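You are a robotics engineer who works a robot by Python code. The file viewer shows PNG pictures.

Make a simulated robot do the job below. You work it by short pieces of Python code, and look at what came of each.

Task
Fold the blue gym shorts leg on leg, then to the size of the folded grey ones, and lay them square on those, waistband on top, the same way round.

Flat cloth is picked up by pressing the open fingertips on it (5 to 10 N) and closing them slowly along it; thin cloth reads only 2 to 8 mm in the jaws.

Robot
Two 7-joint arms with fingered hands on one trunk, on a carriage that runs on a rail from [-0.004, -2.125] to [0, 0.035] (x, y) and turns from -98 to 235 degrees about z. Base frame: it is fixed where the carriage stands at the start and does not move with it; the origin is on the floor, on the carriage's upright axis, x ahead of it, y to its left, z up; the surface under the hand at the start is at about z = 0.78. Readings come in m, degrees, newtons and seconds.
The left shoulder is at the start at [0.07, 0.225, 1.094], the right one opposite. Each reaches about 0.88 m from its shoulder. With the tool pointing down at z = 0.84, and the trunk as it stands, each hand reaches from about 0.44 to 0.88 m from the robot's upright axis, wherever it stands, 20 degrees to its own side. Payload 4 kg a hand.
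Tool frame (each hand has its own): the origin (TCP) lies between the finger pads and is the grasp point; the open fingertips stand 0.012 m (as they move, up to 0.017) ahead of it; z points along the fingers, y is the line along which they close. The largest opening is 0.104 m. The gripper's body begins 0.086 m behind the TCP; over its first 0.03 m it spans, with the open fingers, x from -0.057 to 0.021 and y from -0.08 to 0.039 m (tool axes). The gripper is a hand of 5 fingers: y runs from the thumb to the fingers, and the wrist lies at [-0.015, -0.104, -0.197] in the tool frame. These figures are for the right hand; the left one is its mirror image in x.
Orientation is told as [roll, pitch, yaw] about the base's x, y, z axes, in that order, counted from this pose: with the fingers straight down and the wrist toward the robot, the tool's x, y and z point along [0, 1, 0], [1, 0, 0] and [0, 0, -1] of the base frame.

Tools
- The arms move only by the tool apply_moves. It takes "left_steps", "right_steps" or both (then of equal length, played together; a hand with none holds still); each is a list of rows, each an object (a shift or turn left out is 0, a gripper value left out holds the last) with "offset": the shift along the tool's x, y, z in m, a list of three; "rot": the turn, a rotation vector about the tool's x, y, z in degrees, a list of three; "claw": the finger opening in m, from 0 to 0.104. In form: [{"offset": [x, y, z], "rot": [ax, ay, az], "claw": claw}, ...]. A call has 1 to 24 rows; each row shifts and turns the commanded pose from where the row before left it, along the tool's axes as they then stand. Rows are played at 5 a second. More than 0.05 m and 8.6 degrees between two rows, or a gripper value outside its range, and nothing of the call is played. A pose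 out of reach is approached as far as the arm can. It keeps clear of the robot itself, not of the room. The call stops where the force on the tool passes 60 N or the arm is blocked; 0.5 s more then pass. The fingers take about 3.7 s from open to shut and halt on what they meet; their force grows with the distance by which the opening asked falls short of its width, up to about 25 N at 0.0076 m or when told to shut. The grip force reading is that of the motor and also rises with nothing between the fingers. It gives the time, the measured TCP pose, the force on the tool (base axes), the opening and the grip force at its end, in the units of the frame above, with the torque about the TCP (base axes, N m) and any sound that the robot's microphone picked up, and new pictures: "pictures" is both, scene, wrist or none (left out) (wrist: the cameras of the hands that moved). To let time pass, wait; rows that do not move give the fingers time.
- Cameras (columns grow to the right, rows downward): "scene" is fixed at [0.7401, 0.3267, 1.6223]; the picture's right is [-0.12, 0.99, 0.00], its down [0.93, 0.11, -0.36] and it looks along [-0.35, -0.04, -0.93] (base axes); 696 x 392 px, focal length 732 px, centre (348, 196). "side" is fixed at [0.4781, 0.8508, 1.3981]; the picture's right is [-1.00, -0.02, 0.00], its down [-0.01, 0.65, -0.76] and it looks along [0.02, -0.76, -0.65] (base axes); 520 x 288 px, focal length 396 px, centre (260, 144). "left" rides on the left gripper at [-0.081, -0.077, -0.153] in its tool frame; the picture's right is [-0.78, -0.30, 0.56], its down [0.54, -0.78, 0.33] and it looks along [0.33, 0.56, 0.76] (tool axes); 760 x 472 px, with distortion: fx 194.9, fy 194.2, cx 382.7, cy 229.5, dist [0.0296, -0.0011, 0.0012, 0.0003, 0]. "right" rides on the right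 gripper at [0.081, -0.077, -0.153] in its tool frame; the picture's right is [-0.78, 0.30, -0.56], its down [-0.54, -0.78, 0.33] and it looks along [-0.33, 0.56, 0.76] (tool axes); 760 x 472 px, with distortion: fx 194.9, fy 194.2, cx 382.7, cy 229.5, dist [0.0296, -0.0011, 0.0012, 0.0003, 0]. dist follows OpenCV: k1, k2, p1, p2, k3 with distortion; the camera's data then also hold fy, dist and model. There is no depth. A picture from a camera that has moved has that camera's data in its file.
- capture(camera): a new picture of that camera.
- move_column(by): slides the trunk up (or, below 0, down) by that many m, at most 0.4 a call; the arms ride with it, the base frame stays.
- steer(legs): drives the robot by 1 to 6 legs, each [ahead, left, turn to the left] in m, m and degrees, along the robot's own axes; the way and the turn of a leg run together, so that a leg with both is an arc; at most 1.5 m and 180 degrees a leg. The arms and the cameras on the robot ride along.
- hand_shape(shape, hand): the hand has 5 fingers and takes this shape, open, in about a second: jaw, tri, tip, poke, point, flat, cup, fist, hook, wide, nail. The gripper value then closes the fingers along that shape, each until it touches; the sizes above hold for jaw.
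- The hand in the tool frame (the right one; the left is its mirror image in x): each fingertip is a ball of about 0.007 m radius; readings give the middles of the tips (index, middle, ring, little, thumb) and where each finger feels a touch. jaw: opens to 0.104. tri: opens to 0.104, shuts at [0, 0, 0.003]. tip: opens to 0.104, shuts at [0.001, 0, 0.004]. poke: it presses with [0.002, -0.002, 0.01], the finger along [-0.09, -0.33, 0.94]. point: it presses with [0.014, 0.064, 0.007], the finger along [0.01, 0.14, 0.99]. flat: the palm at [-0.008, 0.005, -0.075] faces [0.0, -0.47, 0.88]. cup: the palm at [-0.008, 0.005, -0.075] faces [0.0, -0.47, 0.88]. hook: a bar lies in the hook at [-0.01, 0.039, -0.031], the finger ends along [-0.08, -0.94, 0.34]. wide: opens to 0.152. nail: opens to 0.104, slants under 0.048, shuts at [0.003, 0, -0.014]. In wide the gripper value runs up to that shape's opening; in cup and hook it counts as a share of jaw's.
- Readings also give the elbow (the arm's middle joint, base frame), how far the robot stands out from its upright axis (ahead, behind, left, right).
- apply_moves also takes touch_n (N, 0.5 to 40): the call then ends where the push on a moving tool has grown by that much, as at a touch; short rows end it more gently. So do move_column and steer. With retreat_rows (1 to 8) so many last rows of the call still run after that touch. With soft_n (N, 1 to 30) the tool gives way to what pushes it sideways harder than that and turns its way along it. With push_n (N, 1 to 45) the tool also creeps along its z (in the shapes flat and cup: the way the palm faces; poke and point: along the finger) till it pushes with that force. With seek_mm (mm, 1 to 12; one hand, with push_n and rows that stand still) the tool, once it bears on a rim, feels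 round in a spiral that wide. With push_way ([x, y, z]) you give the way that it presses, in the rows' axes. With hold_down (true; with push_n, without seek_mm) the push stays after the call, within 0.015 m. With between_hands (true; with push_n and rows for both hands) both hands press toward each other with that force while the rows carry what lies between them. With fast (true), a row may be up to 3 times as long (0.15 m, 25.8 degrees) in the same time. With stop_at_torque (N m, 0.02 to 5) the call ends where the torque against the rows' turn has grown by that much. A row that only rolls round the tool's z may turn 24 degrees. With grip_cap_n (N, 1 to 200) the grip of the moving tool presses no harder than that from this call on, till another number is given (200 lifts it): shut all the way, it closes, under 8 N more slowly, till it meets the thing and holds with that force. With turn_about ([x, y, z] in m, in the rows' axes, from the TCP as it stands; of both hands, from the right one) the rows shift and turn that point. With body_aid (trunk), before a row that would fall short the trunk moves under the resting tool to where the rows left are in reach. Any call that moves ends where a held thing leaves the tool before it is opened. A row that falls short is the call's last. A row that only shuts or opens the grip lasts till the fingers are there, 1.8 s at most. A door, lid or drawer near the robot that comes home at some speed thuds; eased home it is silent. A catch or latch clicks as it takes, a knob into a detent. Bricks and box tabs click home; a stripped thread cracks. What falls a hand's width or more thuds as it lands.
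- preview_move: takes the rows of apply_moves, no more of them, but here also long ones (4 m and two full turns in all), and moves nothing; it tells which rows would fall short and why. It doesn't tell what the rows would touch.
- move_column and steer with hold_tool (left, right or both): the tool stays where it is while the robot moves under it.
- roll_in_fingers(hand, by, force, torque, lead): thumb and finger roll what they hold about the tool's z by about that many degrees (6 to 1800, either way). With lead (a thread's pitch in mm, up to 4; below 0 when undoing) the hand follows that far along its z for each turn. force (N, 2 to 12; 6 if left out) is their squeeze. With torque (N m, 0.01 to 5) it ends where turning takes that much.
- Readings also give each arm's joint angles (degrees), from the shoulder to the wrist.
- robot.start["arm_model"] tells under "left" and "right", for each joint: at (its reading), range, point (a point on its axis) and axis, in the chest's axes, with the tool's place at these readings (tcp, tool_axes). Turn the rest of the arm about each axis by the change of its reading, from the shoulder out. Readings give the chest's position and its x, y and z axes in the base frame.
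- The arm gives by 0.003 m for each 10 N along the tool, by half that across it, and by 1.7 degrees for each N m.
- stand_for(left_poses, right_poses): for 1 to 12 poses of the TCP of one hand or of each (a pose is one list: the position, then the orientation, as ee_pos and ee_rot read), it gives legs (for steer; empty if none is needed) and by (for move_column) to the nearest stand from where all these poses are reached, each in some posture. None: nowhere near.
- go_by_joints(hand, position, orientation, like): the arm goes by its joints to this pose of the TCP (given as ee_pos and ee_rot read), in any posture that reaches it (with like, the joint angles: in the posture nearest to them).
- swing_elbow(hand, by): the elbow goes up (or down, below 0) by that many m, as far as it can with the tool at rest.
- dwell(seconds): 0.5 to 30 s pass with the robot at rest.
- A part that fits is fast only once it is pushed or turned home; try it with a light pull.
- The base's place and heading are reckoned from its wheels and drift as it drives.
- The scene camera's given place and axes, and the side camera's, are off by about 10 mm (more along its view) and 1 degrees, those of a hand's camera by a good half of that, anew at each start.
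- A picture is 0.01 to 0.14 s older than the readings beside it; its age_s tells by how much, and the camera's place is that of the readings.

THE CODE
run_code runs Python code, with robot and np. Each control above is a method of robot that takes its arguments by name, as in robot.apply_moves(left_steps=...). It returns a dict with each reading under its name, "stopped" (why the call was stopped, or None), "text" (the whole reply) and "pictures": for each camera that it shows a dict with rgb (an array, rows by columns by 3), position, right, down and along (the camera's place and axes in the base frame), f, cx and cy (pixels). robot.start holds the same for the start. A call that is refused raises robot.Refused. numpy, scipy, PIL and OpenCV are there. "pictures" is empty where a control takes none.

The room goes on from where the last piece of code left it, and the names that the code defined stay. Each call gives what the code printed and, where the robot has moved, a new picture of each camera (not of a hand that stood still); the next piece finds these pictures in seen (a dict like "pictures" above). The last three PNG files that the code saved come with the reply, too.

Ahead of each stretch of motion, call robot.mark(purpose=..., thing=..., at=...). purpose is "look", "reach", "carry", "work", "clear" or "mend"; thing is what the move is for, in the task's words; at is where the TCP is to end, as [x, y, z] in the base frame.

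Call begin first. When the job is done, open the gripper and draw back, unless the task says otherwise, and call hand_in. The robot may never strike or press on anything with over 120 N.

Request:
begin()

```text
The code runs in /workdir/runs/start0.
t: 0.0
left_ee_pos: [0.3814, 0.4951, 1.0946]
left_ee_rot: [0.1, -0.1, -0.1]
left_force: [0.0, 0.0, 0.0]
left_torque: [0.0, 0.0, 0.0]
left_gripper_width: 0.1037
left_grasp_force: 0.1
left_shape: jaw
left_fingertips: [[-0.0068, 0.0579, 0.0023], [0.0118, 0.0588, 0.0039], [0.028, 0.0602, 0.0003], [0.0437, 0.0578, -0.0197], [-0.0003, -0.0597, 0.002]]
left_joint angles: [-20.7, 80.8, 67.6, 111.8, 88.9, -100.7, 13.3]
left_elbow: [0.064, 0.564, 1.058]
right_ee_pos: [0.443, 0.087, 1.0375]
right_ee_rot: [0.0, 0.0, -0.1]
right_force: [0.0, 0.0, 0.0]
right_torque: [0.0, 0.0, 0.0]
right_gripper_width: 0.1037
right_grasp_force: 0.0
right_shape: jaw
right_fingertips: [[0.005, 0.058, 0.0029], [-0.0102, 0.0586, 0.0039], [-0.0286, 0.0595, 0.0002], [-0.0435, 0.0572, -0.0189], [0.0004, -0.0586, 0.0014]]
right_joint angles: [110.1, 6.5, -83.1, 107.1, -104.8, 99.5, -81.6]
right_elbow: [0.389, -0.244, 1.213]
trunk travel left (down, up): [-0.589, 0.351]
robot x, y, heading: [-0.0012, -0.0015, 0.4]
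stands out: [0.52, 0.23, 0.62, 2.34]
chest position: [0.0, -0.0, 1.0943]
chest axes: [[1.0, 0.0, 0.0], [0.0, 1.0, 0.0], [0.0, 0.0, 1.0]]
at 0 s; pictures: scene, right, left, side
```

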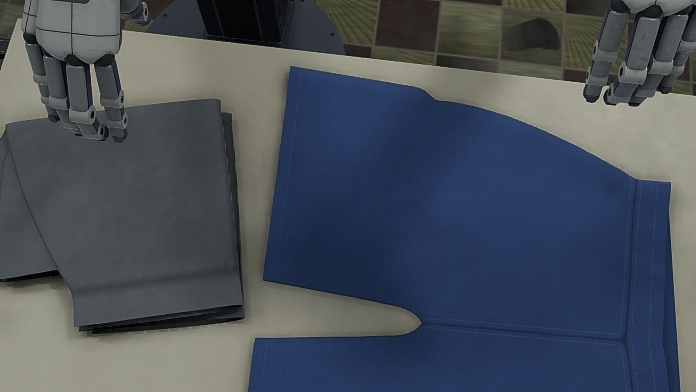

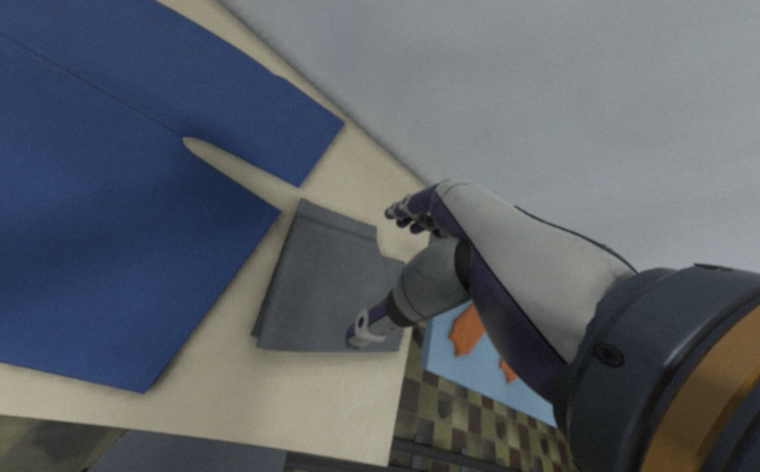

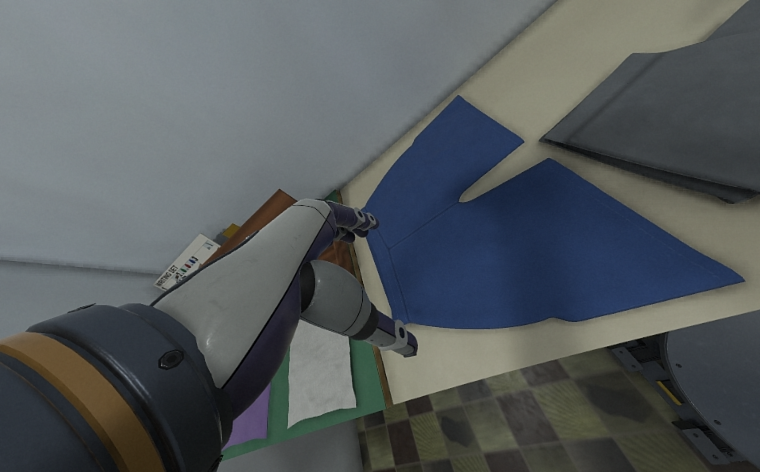

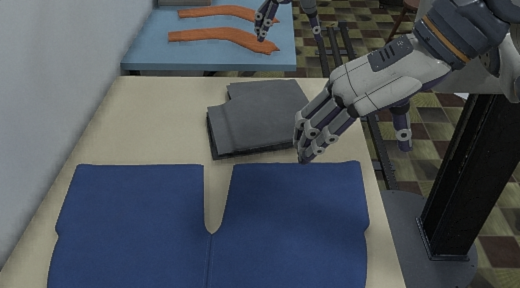

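```python
import numpy as np, cv2
from PIL import Image
print(robot.start.keys())
P=robot.start['pictures']
for k,v in P.items():
    print(k,{a:(b if a!='rgb' else b.shape) for a,b in v.items()})
def save(img,name,s=2,crop=None,gain=1.0):
    a=img
    if crop: a=a[crop[1]:crop[3],crop[0]:crop[2]]
    a=np.clip(a.astype(float)*gain,0,255).astype(np.uint8)
    Image.fromarray(cv2.resize(a,None,fx=s,fy=s,interpolation=cv2.INTER_CUBIC)).save(name)
save(P['scene']['rgb'],'scene.png',2,gain=1.5)
save(P['side']['rgb'],'side.png',3,gain=1.4)
save(P['left']['rgb'],'left.png',2,gain=1.5)
print(robot.start['arm_model'])
```

```text
dict_keys(['stopped', 'text', 't', 'left_ee_pos', 'left_ee_rot', 'left_force', 'left_torque', 'left_gripper_width', 'left_grasp_force', 'left_shape', 'left_fingertips', 'left_joint angles', 'left_elbow', 'right_ee_pos', 'right_ee_rot', 'right_force', 'right_torque', 'right_gripper_width', 'right_grasp_force', 'right_shape', 'right_fingertips', 'right_joint angles', 'right_elbow', 'trunk travel left (down, up)', 'robot x, y, heading', 'stands out', 'chest position', 'chest axes', 'pictures', 'arm_model'])
scene {'position': array([0.7401, 0.3267, 1.6223]), 'right': array([-0.1224,  0.9925,  0.    ]), 'down': array([ 0.9269,  0.1144, -0.3575]), 'along': array([-0.3548, -0.0438, -0.9339]), 'f': 731.5, 'cx': 348.0, 'cy': 196.0, 'age_s': 0.095, 'rgb': (392, 696, 3)}
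right {'position': array([0.3665, 0.1679, 1.19  ]), 'right': array([ 0.2952, -0.7761,  0.5573]), 'down': array([-0.7781, -0.5338, -0.3312]), 'along': array([ 0.5545, -0.3359, -0.7614]), 'f': 194.9, 'cx': 382.7, 'cy': 229.5, 'fy': 194.2, 'dist': array([ 0.0296, -0.0011,  0.0012,  0.0003,  0.    ]), 'model': 'radial', 'age_s': 0.033, 'rgb': (472, 760, 3)}
left {'position': array([0.3047, 0.4133, 1.2467]), 'right': array([-0.2978, -0.7741, -0.5586]), 'down': array([-0.7747,  0.5379, -0.3323]), 'along': array([ 0.5578,  0.3339, -0.76  ]), 'f': 194.9, 'cx': 382.7, 'cy': 229.5, 'fy': 194.2, 'dist': array([ 0.0296, -0.0011,  0.0012,  0.0003,  0.    ]), 'model': 'radial', 'age_s': 0.048, 'rgb': (472, 760, 3)}
side {'position': array([0.4781, 0.8508, 1.3981]), 'right': array([-0.9998, -0.0206,  0.    ]), 'down': array([-0.0133,  0.6454, -0.7637]), 'along': array([ 0.0157, -0.7635, -0.6456]), 'f': 395.6, 'cx': 260.0, 'cy': 144.0, 'age_s': 0.096, 'rgb': (288, 520, 3)}
{'left': {'at': [-20.7, 80.78, 67.62, 111.78, 88.9, -100.65, 13.25], 'range': [[-66.0, 170.0], [-23.0, 147.0], [-147.0, 147.0], [2.0, 144.0], [-164.0, 164.0], [-115.0, 115.0], [-172.0, 172.0]], 'point': [[0.07, 0.155, 0.0], [0.07, 0.225, 0.0], [0.0642, 0.3257, -0.0153], [0.0643, 0.5636, -0.0366], [0.135, 0.5596, 0.0401], [0.2767, 0.5098, 0.1975], [0.3098, 0.5099, 0.1536]], 'axis': [[0.0, -1.0, 0.0], [0.9355, 0.0, -0.3534], [0.0566, -0.9871, 0.1499], [0.7322, -0.061, -0.6783], [-0.6513, 0.2286, -0.7236], [-0.1852, -0.9726, -0.1406], [-0.6029, -0.0006, 0.7978]], 'slides': [False, False, False, False, False, False, False], 'tcp': [0.3813, 0.4951, 0.0004], 'tool_axes': [[0.0024, 1.0, 0.0025], [1.0, -0.0024, 0.0013], [0.0013, 0.0025, -1.0]]}, 'right': {'at': [110.07, 6.51, -83.11, 107.11, -104.78, 99.47, -81.6], 'range': [[-66.0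, 170.0], [-23.0, 147.0], [-147.0, 147.0], [2.0, 144.0], [-164.0, 164.0], [-115.0, 115.0], [-172.0, 172.0]], 'point': [[0.07, -0.155, 0.0], [0.07, -0.225, 0.0], [0.1652, -0.2366, 0.0348], [0.3886, -0.2438, 0.119], [0.385, -0.1402, 0.1309], [0.3386, 0.0722, 0.1405], [0.3717, 0.0721, 0.0966]], 'axis': [[0.0, -1.0, 0.0], [0.3432, 0.0, -0.9393], [0.9332, -0.1134, 0.341], [-0.3535, -0.1192, 0.9278], [-0.213, 0.9761, 0.0443], [-0.7905, -0.1455, -0.5949], [0.6014, -0.001, -0.799]], 'slides': [False, False, False, False, False, False, False], 'tcp': [0.443, 0.087, -0.0568], 'tool_axes': [[0.001, 1.0, -0.0005], [1.0, -0.001, -0.0005], [-0.0005, -0.0005, -1.0]]}}
at 0 s; pictures: scene.png, side.png, left.png
```

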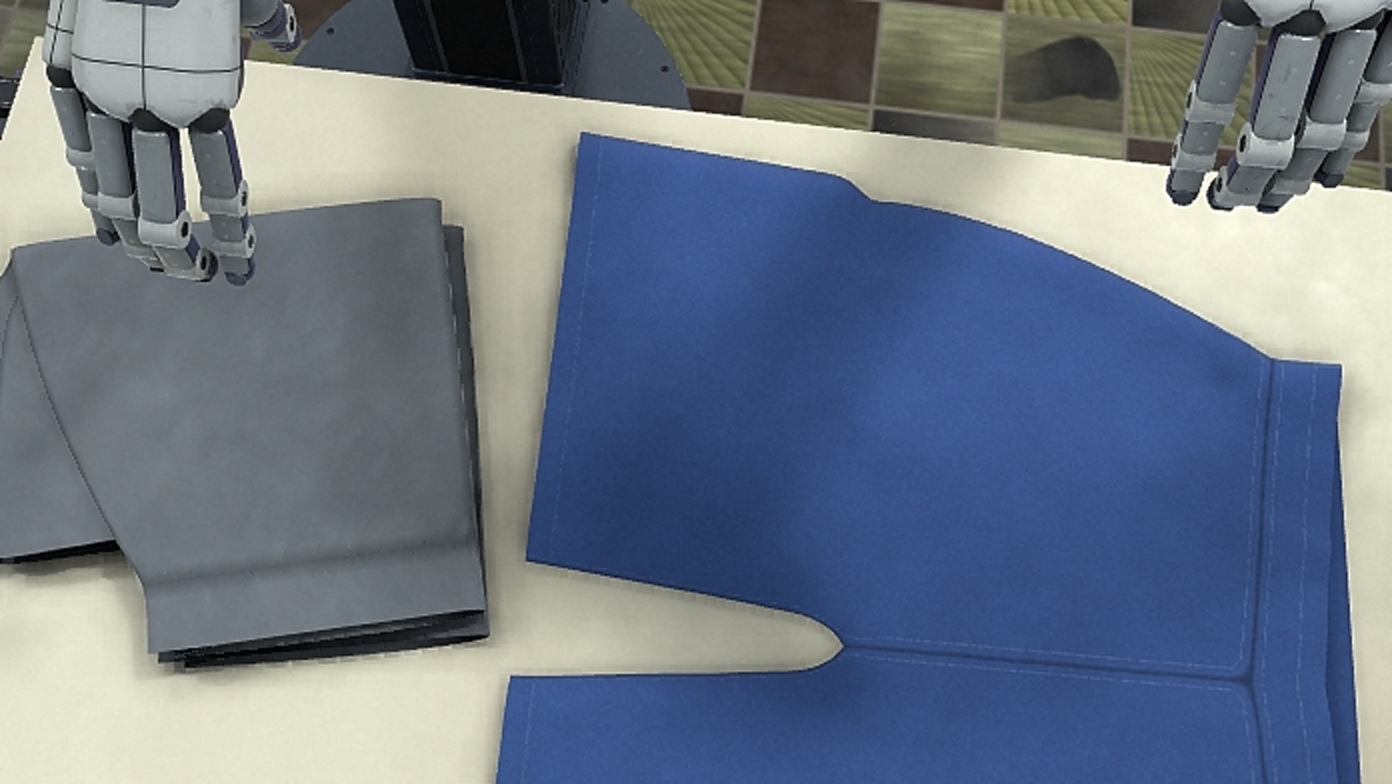

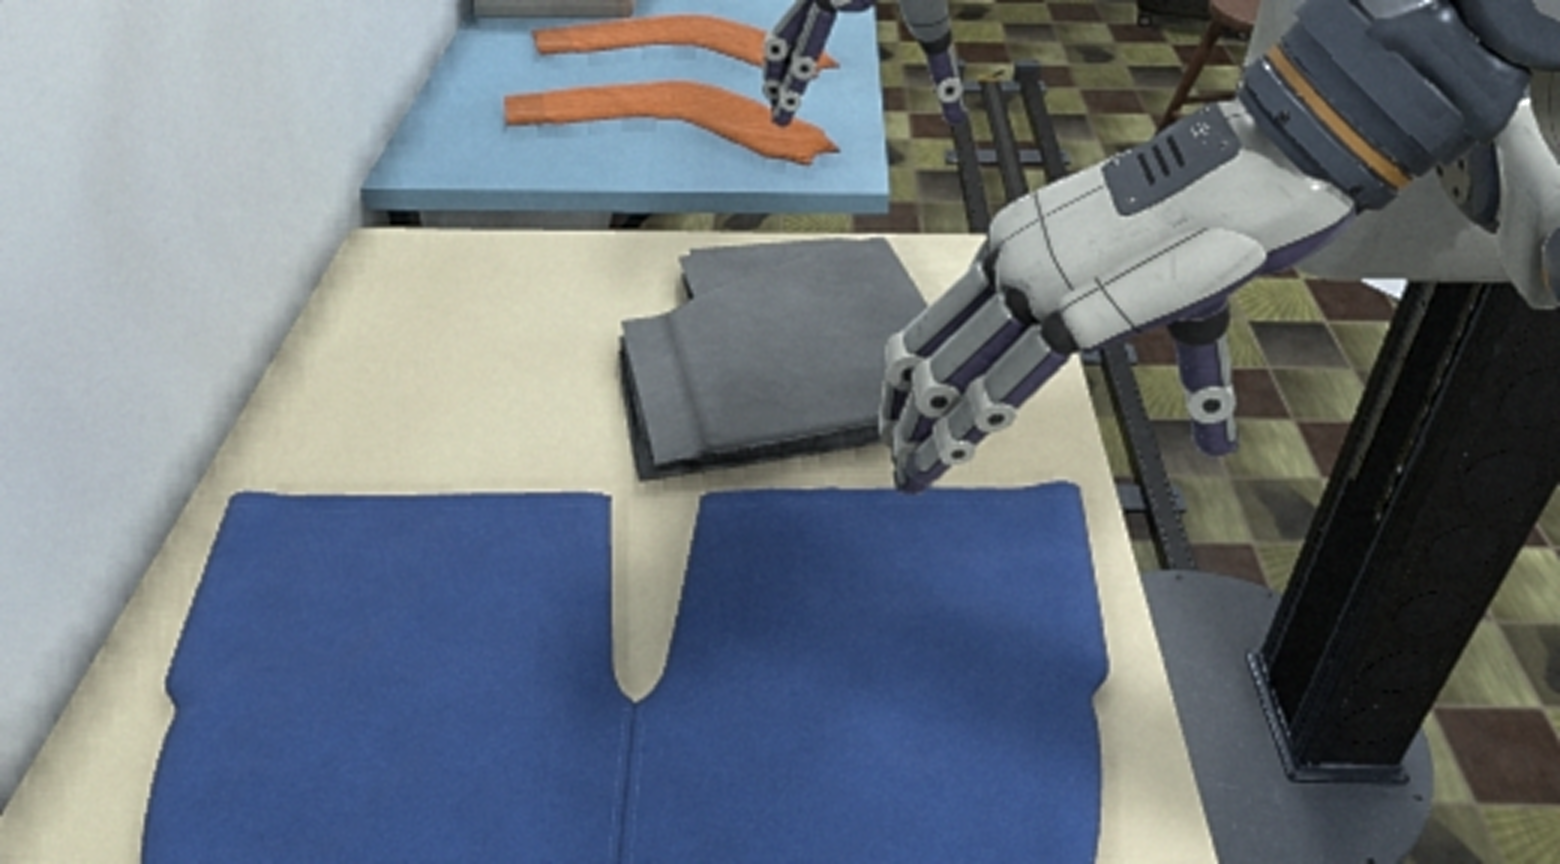

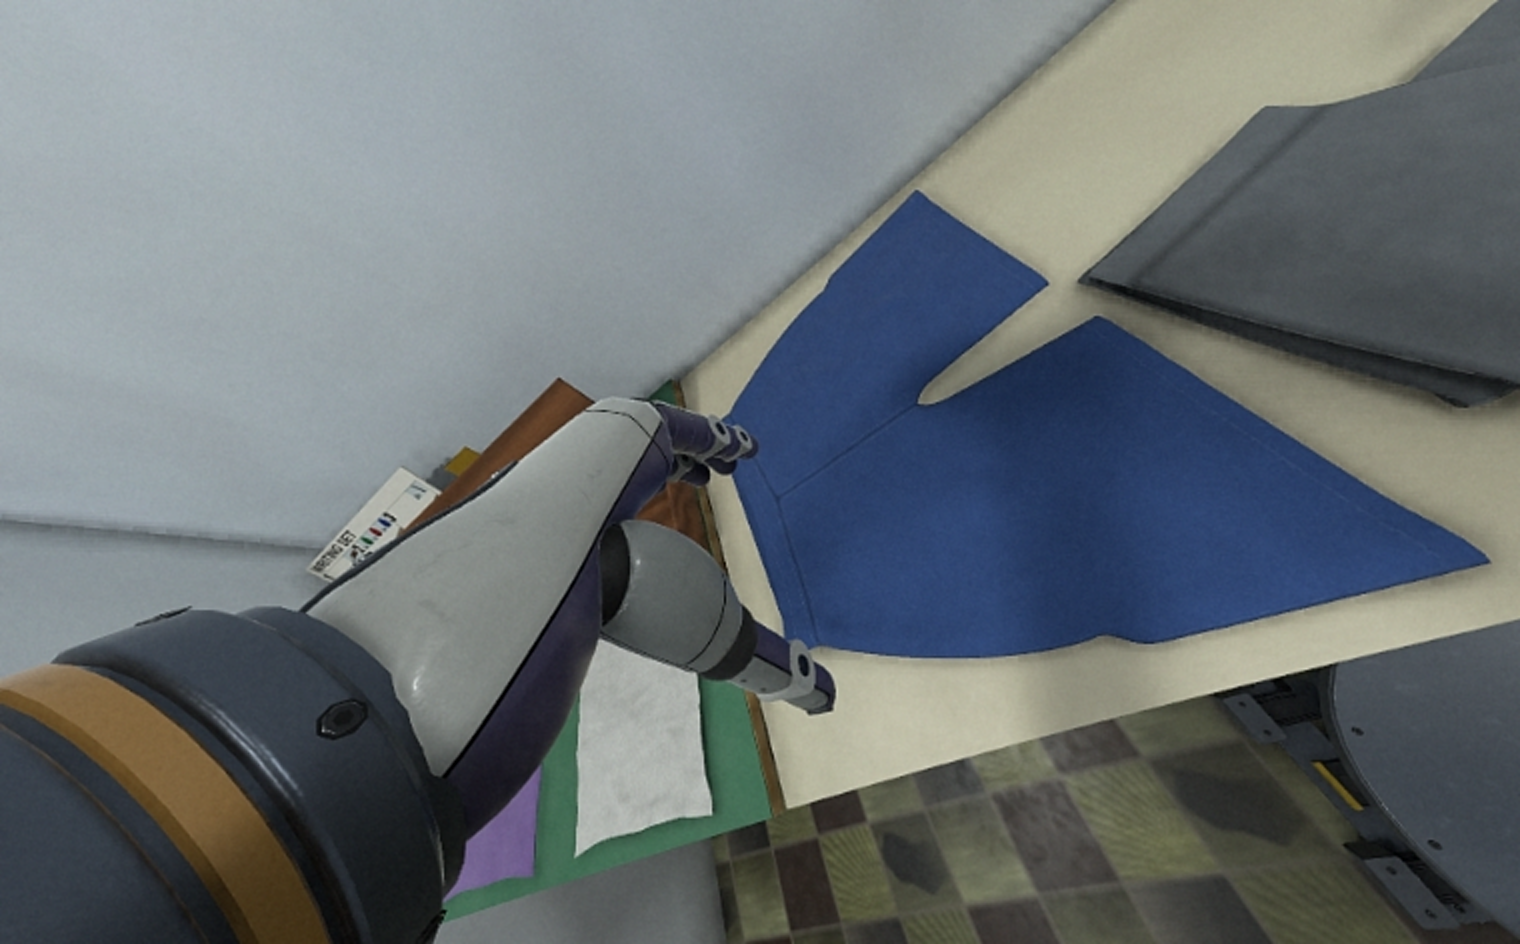

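```python
def proj(c,p):
    p=np.asarray(p,float); d=p-c['position']
    x=d@c['right']; y=d@c['down']; z=d@c['along']
    z=np.where(z>1e-3,z,np.nan)
    x=x/z;y=y/z
    if 'dist' in c:
        k1,k2,p1,p2,k3=c['dist']; r2=x*x+y*y
        rad=1+k1*r2+k2*r2**2+k3*r2**3
        rad=np.where(r2<12,rad,np.nan)
        x,y=x*rad+2*p1*x*y+p2*(r2+2*x*x), y*rad+p1*(r2+2*y*y)+2*p2*x*y
    return np.stack([c['cx']+c['f']*x,c['cy']+c.get('fy',c['f'])*y],-1)
def ray(c,u,v):
    if 'dist' in c:
        K=np.array([[c['f'],0,c['cx']],[0,c['fy'],c['cy']],[0,0,1]])
        x,y=cv2.undistortPointsIter(np.array([[[u,v]]],float),K,np.array(c['dist']),None,None,(3,100,1e-9))[0,0]
    else: x,y=(u-c['cx'])/c['f'],(v-c['cy'])/c['f']
    d=x*c['right']+y*c['down']+c['along']; return d/np.linalg.norm(d)
def bp(c,u,v,z=0.78):
    d=ray(c,u,v); return c['position']+d*(z-c['position'][2])/d[2]
def ortho(c,z=0.78,x=(0.15,1.05),y=(-0.3,0.85),s=1000,gain=1.5,grid=True):
    # up = +x, left = +y
    xs=x[1]-np.arange(int((x[1]-x[0])*s))/s; ys=y[1]-np.arange(int((y[1]-y[0])*s))/s
    X,Y=np.meshgrid(xs,ys,indexing='ij')
    uv=proj(c,np.stack([X,Y,np.full_like(X,z)],-1)); uv=np.nan_to_num(uv,nan=-10).astype(np.float32)
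    im=cv2.remap(c['rgb'],uv[...,0],uv[...,1],cv2.INTER_CUBIC)
    im=np.clip(im*gain,0,255).astype(np.uint8).copy()
    if grid:
        ov=im.copy()
        for gx in np.arange(np.ceil(x[0]*10)/10,x[1],0.1):
            r=int(round((x[1]-gx)*s)); cv2.line(ov,(0,r),(im.shape[1],r),(255,0,0),1); cv2.putText(im,'%.1f'%gx,(2,r-2),0,0.5,(255,255,0),1); cv2.putText(ov,'%.1f'%gx,(2,r-2),0,0.5,(255,255,0),1)
        for gy in np.arange(np.ceil(y[0]*10)/10,y[1],0.1):
            r=int(round((y[1]-gy)*s)); cv2.line(ov,(r,0),(r,im.shape[0]),(255,0,0),1); cv2.putText(im,'%.1f'%gy,(r+2,14),0,0.5,(255,255,0),1); cv2.putText(ov,'%.1f'%gy,(r+2,14),0,0.5,(255,255,0),1)
        im=cv2.addWeighted(im,0.65,ov,0.35,0)
    return im
for k in ['scene','left','right']:
    Image.fromarray(ortho(P[k])).save('o_%s.png'%k)
```

```text
at 0 s; pictures: o_scene.png, o_left.png, o_right.png
```

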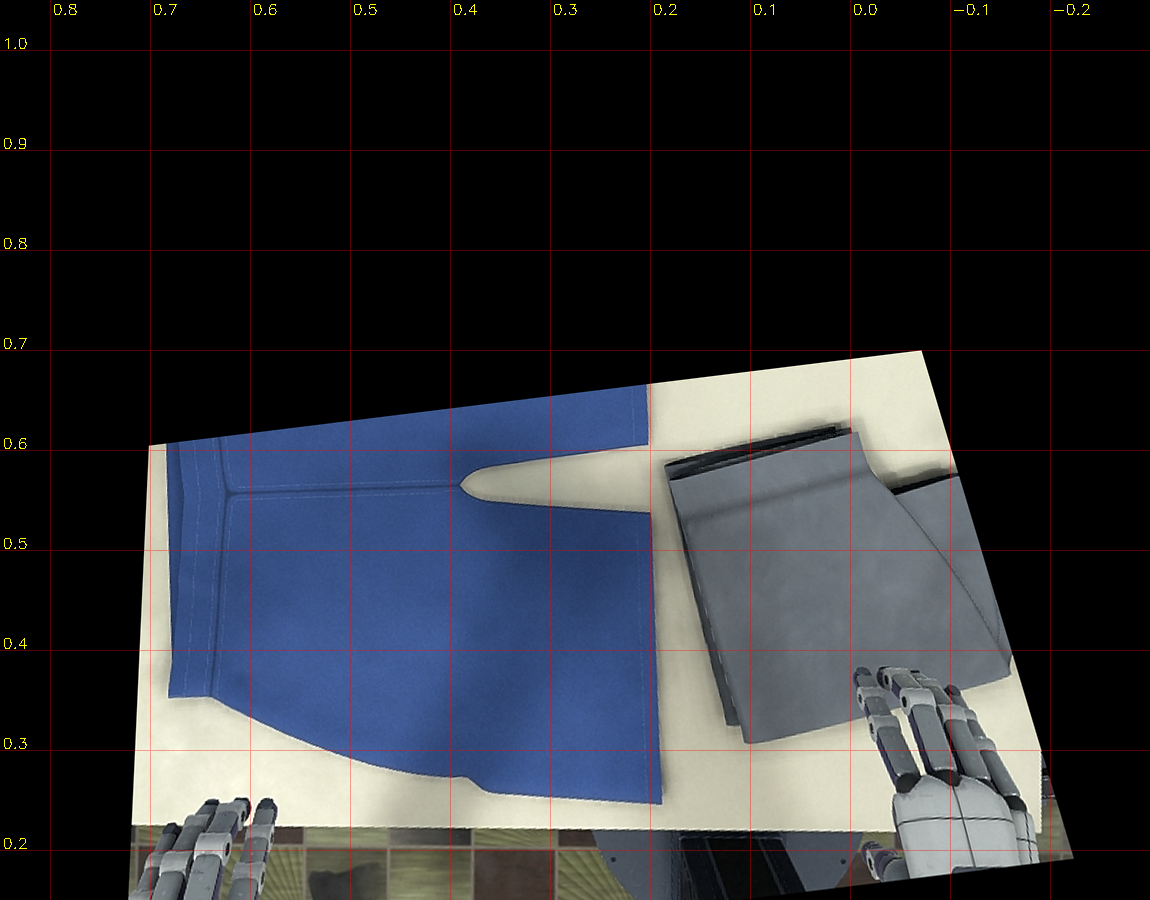

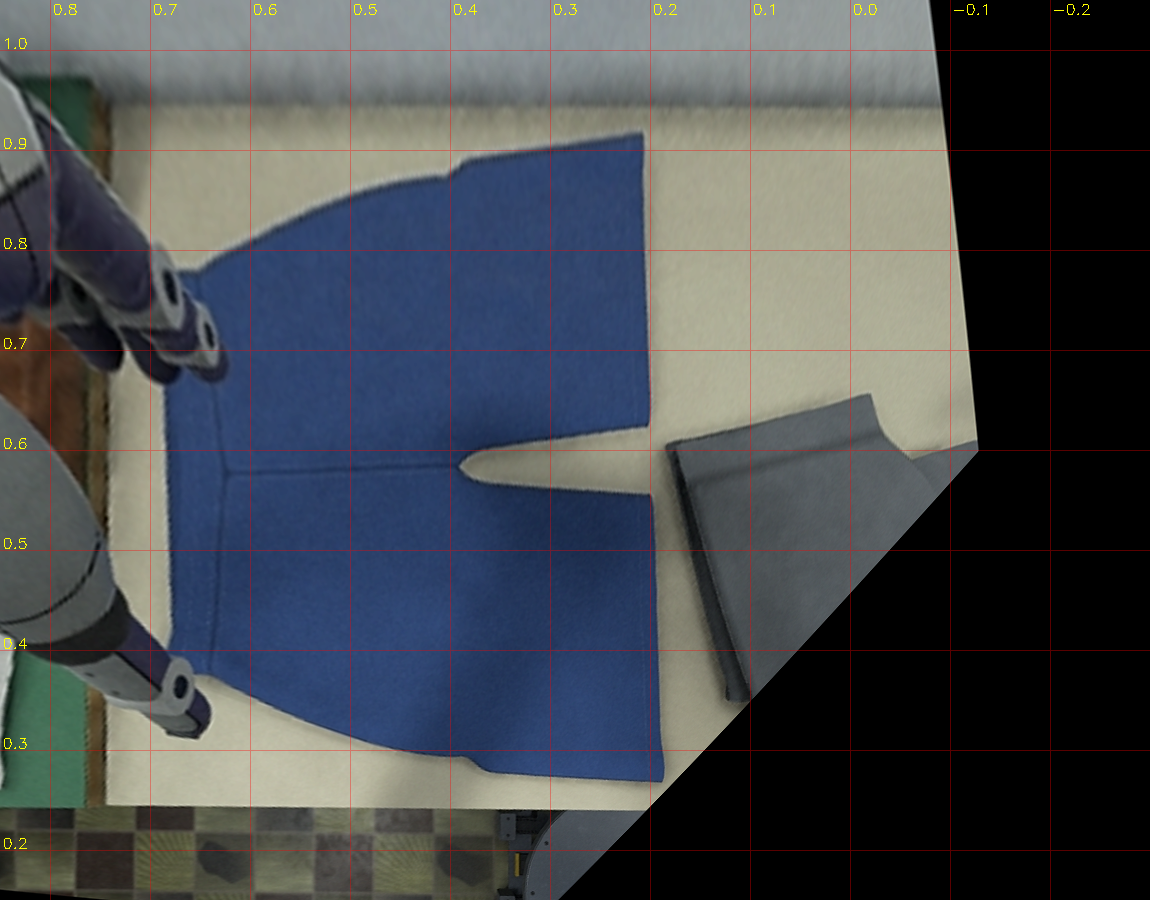

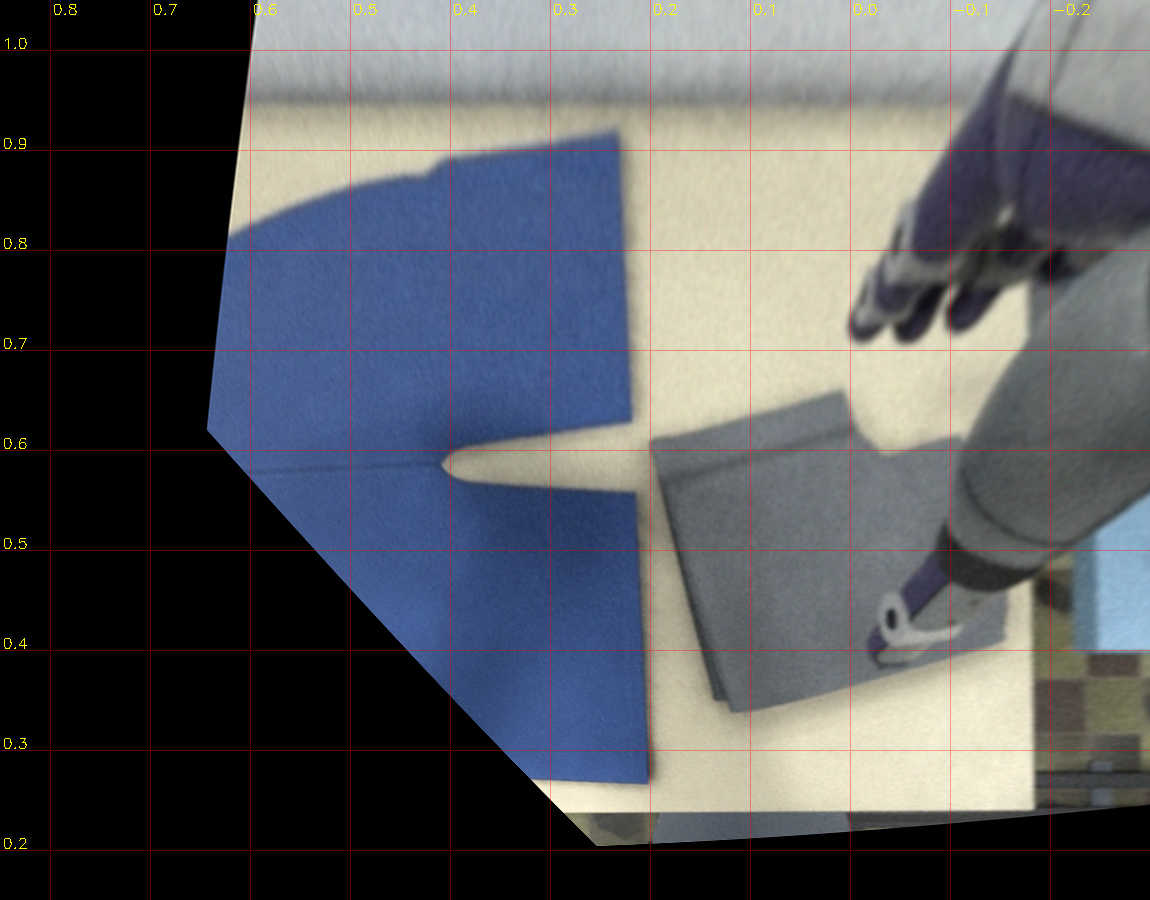

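```python
Image.fromarray(ortho(P['side'])).save('o_side.png')
save(P['scene']['rgb'],'g1.png',5,(0,80,270,350),gain=2.0)
a=cv2.resize(P['side']['rgb'][65:175,190:330],None,fx=7,fy=7,interpolation=cv2.INTER_CUBIC)
b=cv2.resize(P['left']['rgb'][0:220,520:760],None,fx=3.5,fy=3.5,interpolation=cv2.INTER_CUBIC)
Image.fromarray(np.clip(np.hstack([a,b])*2.0,0,255).astype(np.uint8)).save('g2.png')
```

```text
at 0 s; pictures: o_side.png, g1.png, g2.png
```

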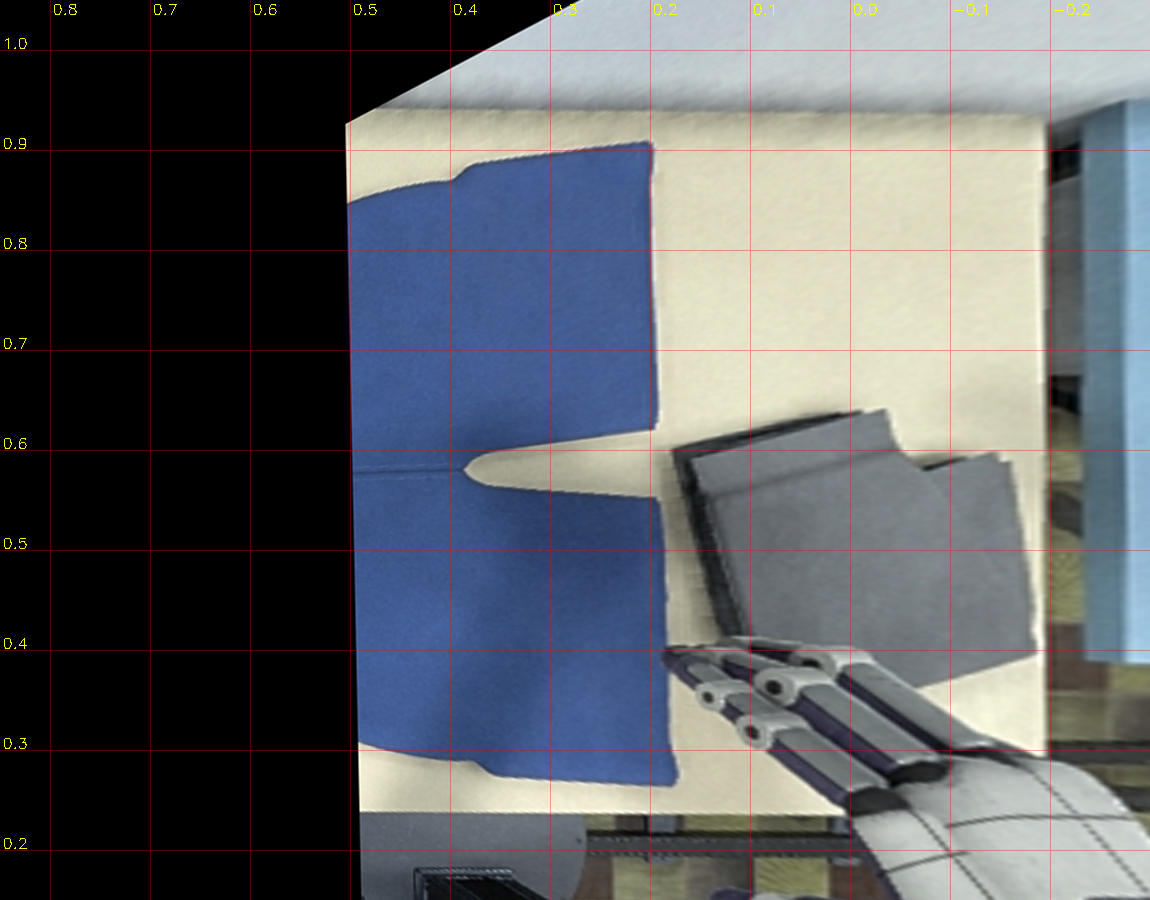

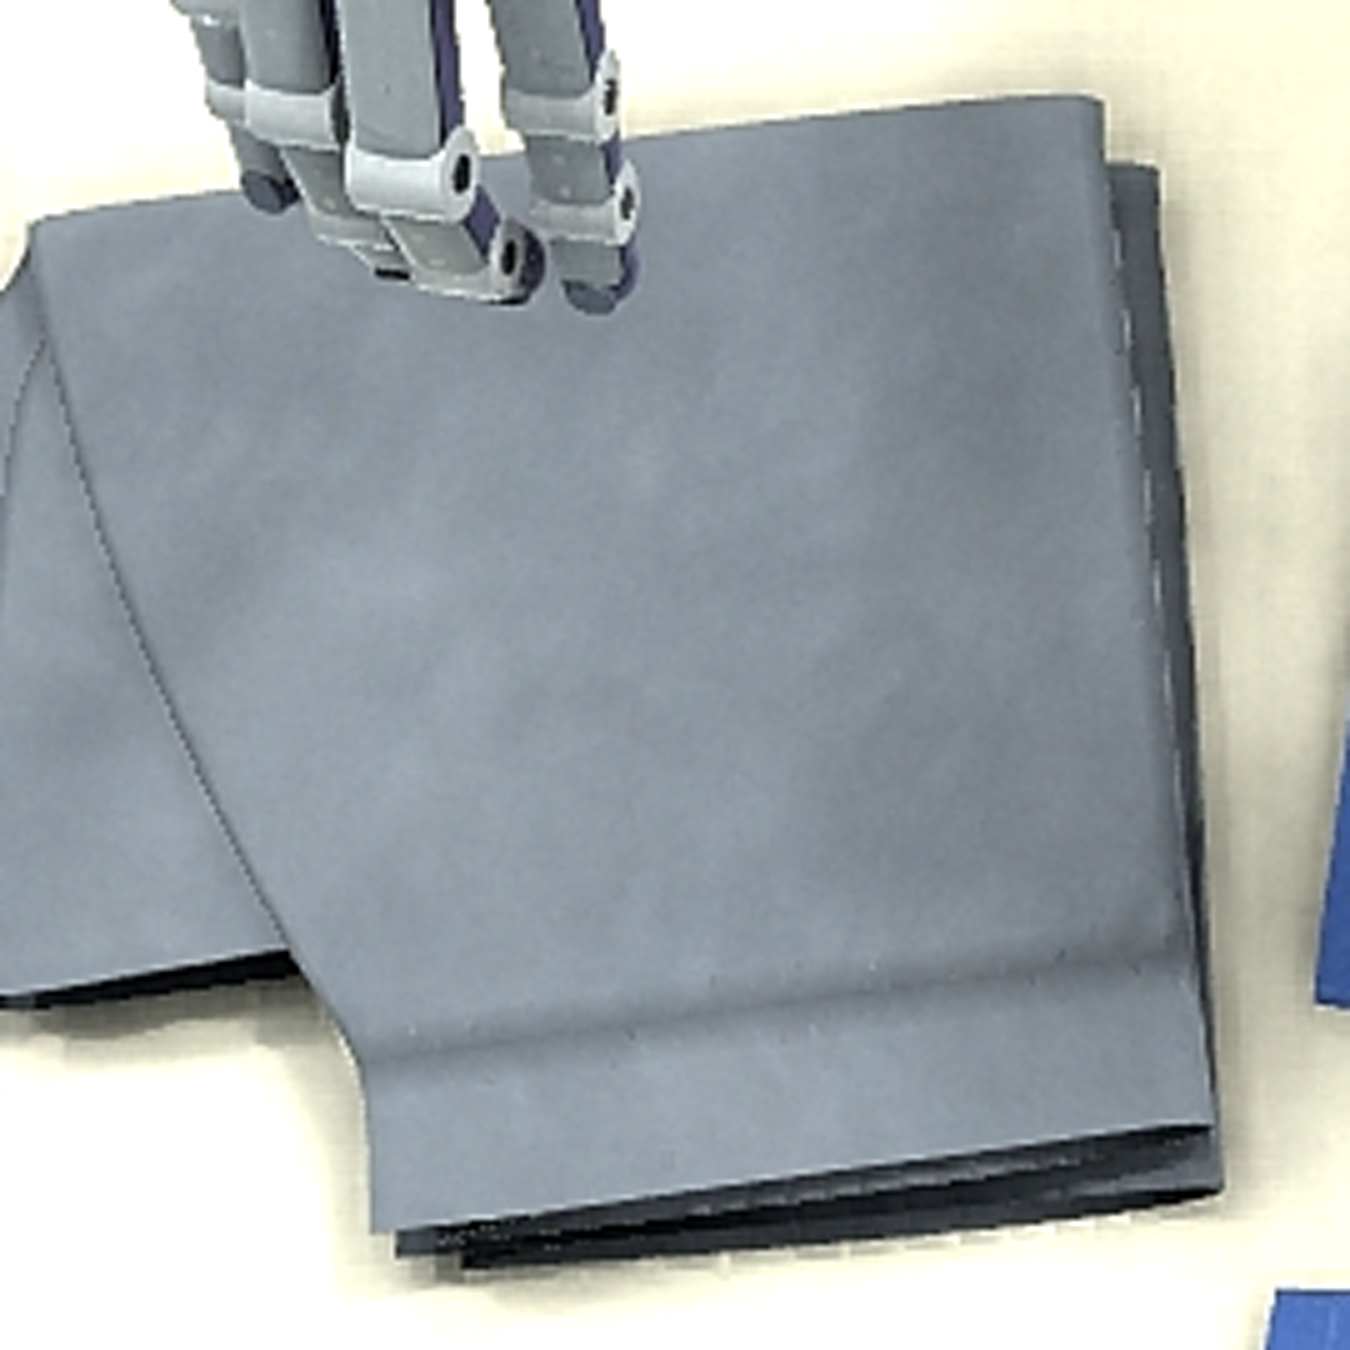

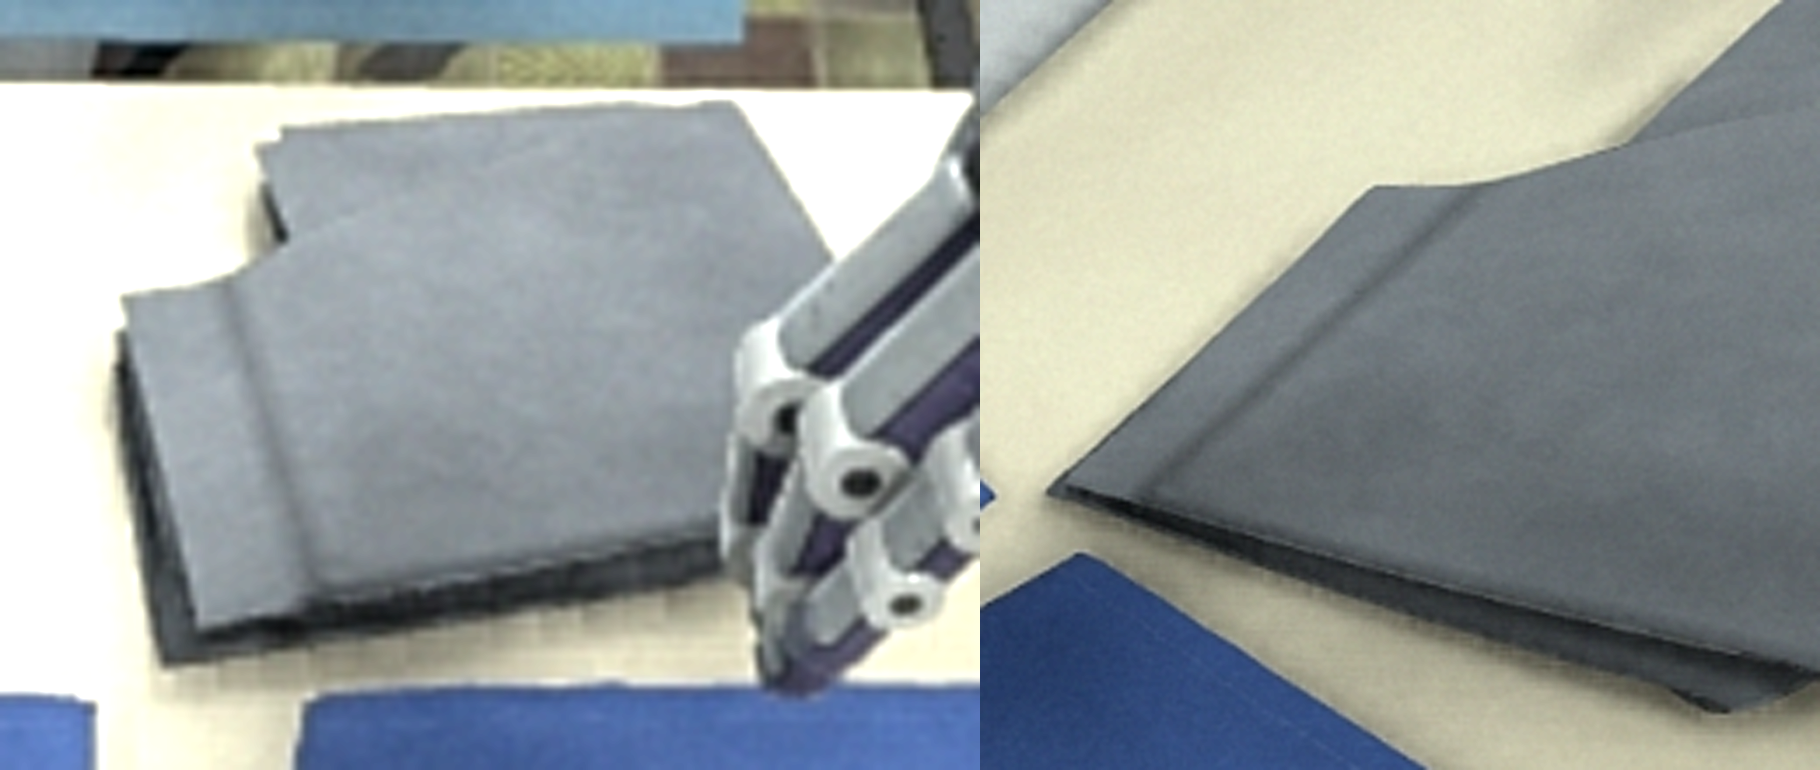

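```python
from scipy.spatial.transform import Rotation as Rot
from scipy.optimize import least_squares
AM=robot.start['arm_model']
R0=np.array([[0,1,0],[1,0,0],[0,0,-1.]]).T
def rpy2R(r): return Rot.from_euler('xyz',r,degrees=True).as_matrix()@R0
def R2rpy(R): return Rot.from_matrix(R@R0.T).as_euler('xyz',degrees=True)
def rod(a,t):
    K=np.array([[0,-a[2],a[1]],[a[2],0,-a[0]],[-a[1],a[0],0]]); return np.eye(3)+np.sin(t)*K+(1-np.cos(t))*K@K
MD={}
for h in AM:
    m=AM[h]; ax=np.array(m['axis']); ax/=np.linalg.norm(ax,axis=1)[:,None]
    U,_,Vt=np.linalg.svd(np.array(m['tool_axes']).T)
    MD[h]=dict(q0=np.array(m['at']),rng=np.array(m['range']),pt=np.array(m['point']),ax=ax,tcp=np.array(m['tcp']),R=U@Vt)
def fk(h,q,full=False):
    m=MD[h]; R=np.eye(3); t=np.zeros(3); pts=[];axs=[]
    for i in range(7):
        pts.append(R@m['pt'][i]+t); axs.append(R@m['ax'][i])
        Ri=rod(m['ax'][i],np.radians(q[i]-m['q0'][i])); ti=m['pt'][i]-Ri@m['pt'][i]
        t=R@ti+t; R=R@Ri
    p=R@m['tcp']+t; RR=R@m['R']
    return (p,RR,np.array(pts),np.array(axs)) if full else (p,RR)
for h in MD:
    best=0
    for e in np.arange(2,30,1):
        q=MD[h]['q0'].copy(); q[3]=e; p,R,pts,_=fk(h,q,True); d=np.linalg.norm(pts[5]-pts[1])
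        if e in(2,10,20,29): print(h,e,d)
    print(R.T@(pts[5]-p))
print([x for x in dir(robot) if not x.startswith('_')])
for L,Rr in [([[0.76,0.65,0.79,0,0,0]],None),(None,[[0.88,0.24,0.79,0,0,0]]),([[0.88,0.24,0.79,0,0,0]],None),([[0.76,0.65,0.79,0,0,30]],None),([[0.76,0.65,0.79,0,0,30]],[[0.88,0.24,0.79,0,0,25]])]:
    kw={}
    if L: kw['left_poses']=L
    if Rr: kw['right_poses']=Rr
    try: print(kw,robot.stand_for(**kw)['text'])
    except Exception as e: print(kw,e)
```

```text
left 2 0.6606508538356572
left 10 0.6610241601645571
left 20 0.6569674731884435
left 29 0.6490438651694225
[ 0.0149421  -0.10437928 -0.19719878]
right 2 0.6606603309819511
right 10 0.6610327279993691
right 20 0.6569748405140627
right 29 0.6490500983267705
[-0.01500308 -0.10448373 -0.19724033]
['Refused', 'start']
{'left_poses': [[0.76, 0.65, 0.79, 0, 0, 0]]} legs: None
by: None
{'right_poses': [[0.88, 0.24, 0.79, 0, 0, 0]]} legs: [[0.0001, 0.0357, 0.0], [0.0, 0.0, 90.0]]
by: -0.1
{'left_poses': [[0.88, 0.24, 0.79, 0, 0, 0]]} legs: [[0.0001, 0.0357, 0.0], [0.0, 0.0, -60.0]]
by: -0.1
{'left_poses': [[0.76, 0.65, 0.79, 0, 0, 30]]} legs: None
by: None
{'left_poses': [[0.76, 0.65, 0.79, 0, 0, 30]], 'right_poses': [[0.88, 0.24, 0.79, 0, 0, 25]]} legs: None
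by: None
at 0 s; pictures: scene, side
```

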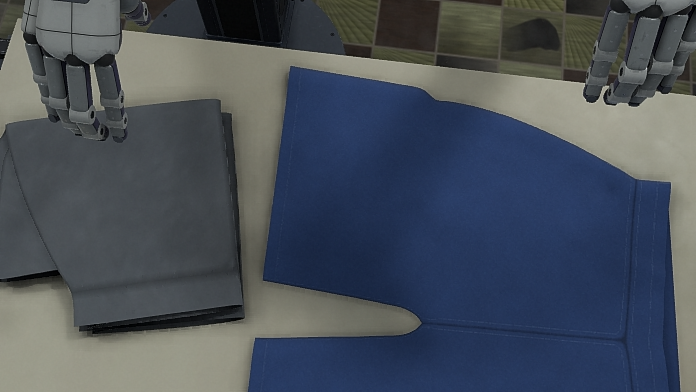

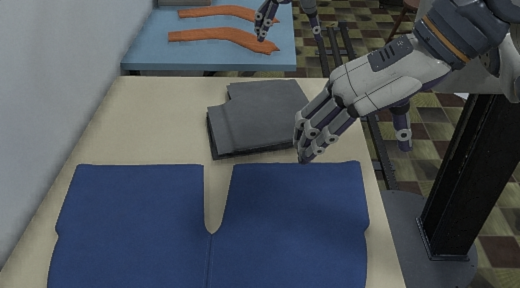

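```python
def o2w(c,r,z=0.78): return np.array([1.05-r/1000,0.85-c/1000,z])
obs0={'scene':dict(NHO=(662,804),NHI=(651,513),FHI=(648,444),CR=(460,486),NW=(169,697),WC=(229,493),TNR=(1040,832)),
'left':dict(NHO=(664,781),NHI=(652,495),FHI=(650,425),FHO=(644,132),CR=(459,466),WC=(226,474)),
'right':dict(NHO=(650,783),NHI=(636,492),FHI=(632,421),FHO=(619,129),CR=(441,464),TNR=(1035,810)),
'side':dict(NHO=(677,785),NHI=(659,498),FHI=(656,429),FHO=(652,141),CR=(464,470))}
OB=[(k,n,proj(P[k],o2w(*v))) for k in obs0 for n,v in obs0[k].items()]
S=robot.start
def tips(S,h): return np.array(S[h+'_ee_pos'])+np.array(S[h+'_fingertips'])@rpy2R(S[h+'_ee_rot']).T
ims=[]
for k in ['scene','side','left','right']:
    for h in ['left','right']:
        if k in('left','right') and k!=h: continue
        uv=proj(P[k],tips(S,h)); print(k,h,np.round(uv,1).tolist())
        c=np.round(np.nanmean(uv[:4] if k=='scene' else uv,0)).astype(int); w=50 if k!='left' and k!='right' else 90
        im=cv2.copyMakeBorder(P[k]['rgb'],200,200,200,200,0)[c[1]-w+200:c[1]+w+200,c[0]-w+200:c[0]+w+200]
        s=500/(2*w); im=cv2.resize(np.clip(im*1.6,0,255).astype(np.uint8),(500,500),interpolation=cv2.INTER_CUBIC)
        for p in uv: cv2.circle(im,tuple(np.round((p-c+w+0.5)*s).astype(int).tolist()),3,(255,0,0),-1)
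        cv2.putText(im,f'{k} {h} {c-w} s={s:.2f}',(5,490),0,0.6,(255,255,0),2)
        ims.append(im)
Image.fromarray(np.vstack([np.hstack(ims[:3]),np.hstack(ims[3:])])).save('tips.png')
```

```text
scene left [[590.5, 108.8], [613.0, 113.2], [634.7, 114.9], [664.3, 102.5], [599.0, -10.1]]
scene right [[116.5, 152.4], [99.8, 151.5], [77.8, 148.4], [53.8, 134.6], [140.7, 38.3]]
side left [[298.6, 144.0], [298.6, 155.3], [298.3, 162.5], [302.6, 158.7], [398.8, 148.9]]
side right [[256.5, 40.8], [256.4, 38.0], [256.2, 32.5], [257.5, 21.0], [313.1, 39.7]]
left left [[372.1, 218.2], [360.5, 227.0], [348.0, 232.5], [325.9, 235.9], [405.6, 334.0]]
right right [[393.5, 218.3], [403.1, 225.5], [416.9, 232.3], [438.0, 235.5], [359.6, 331.3]]
at 0 s; pictures: tips.png
```

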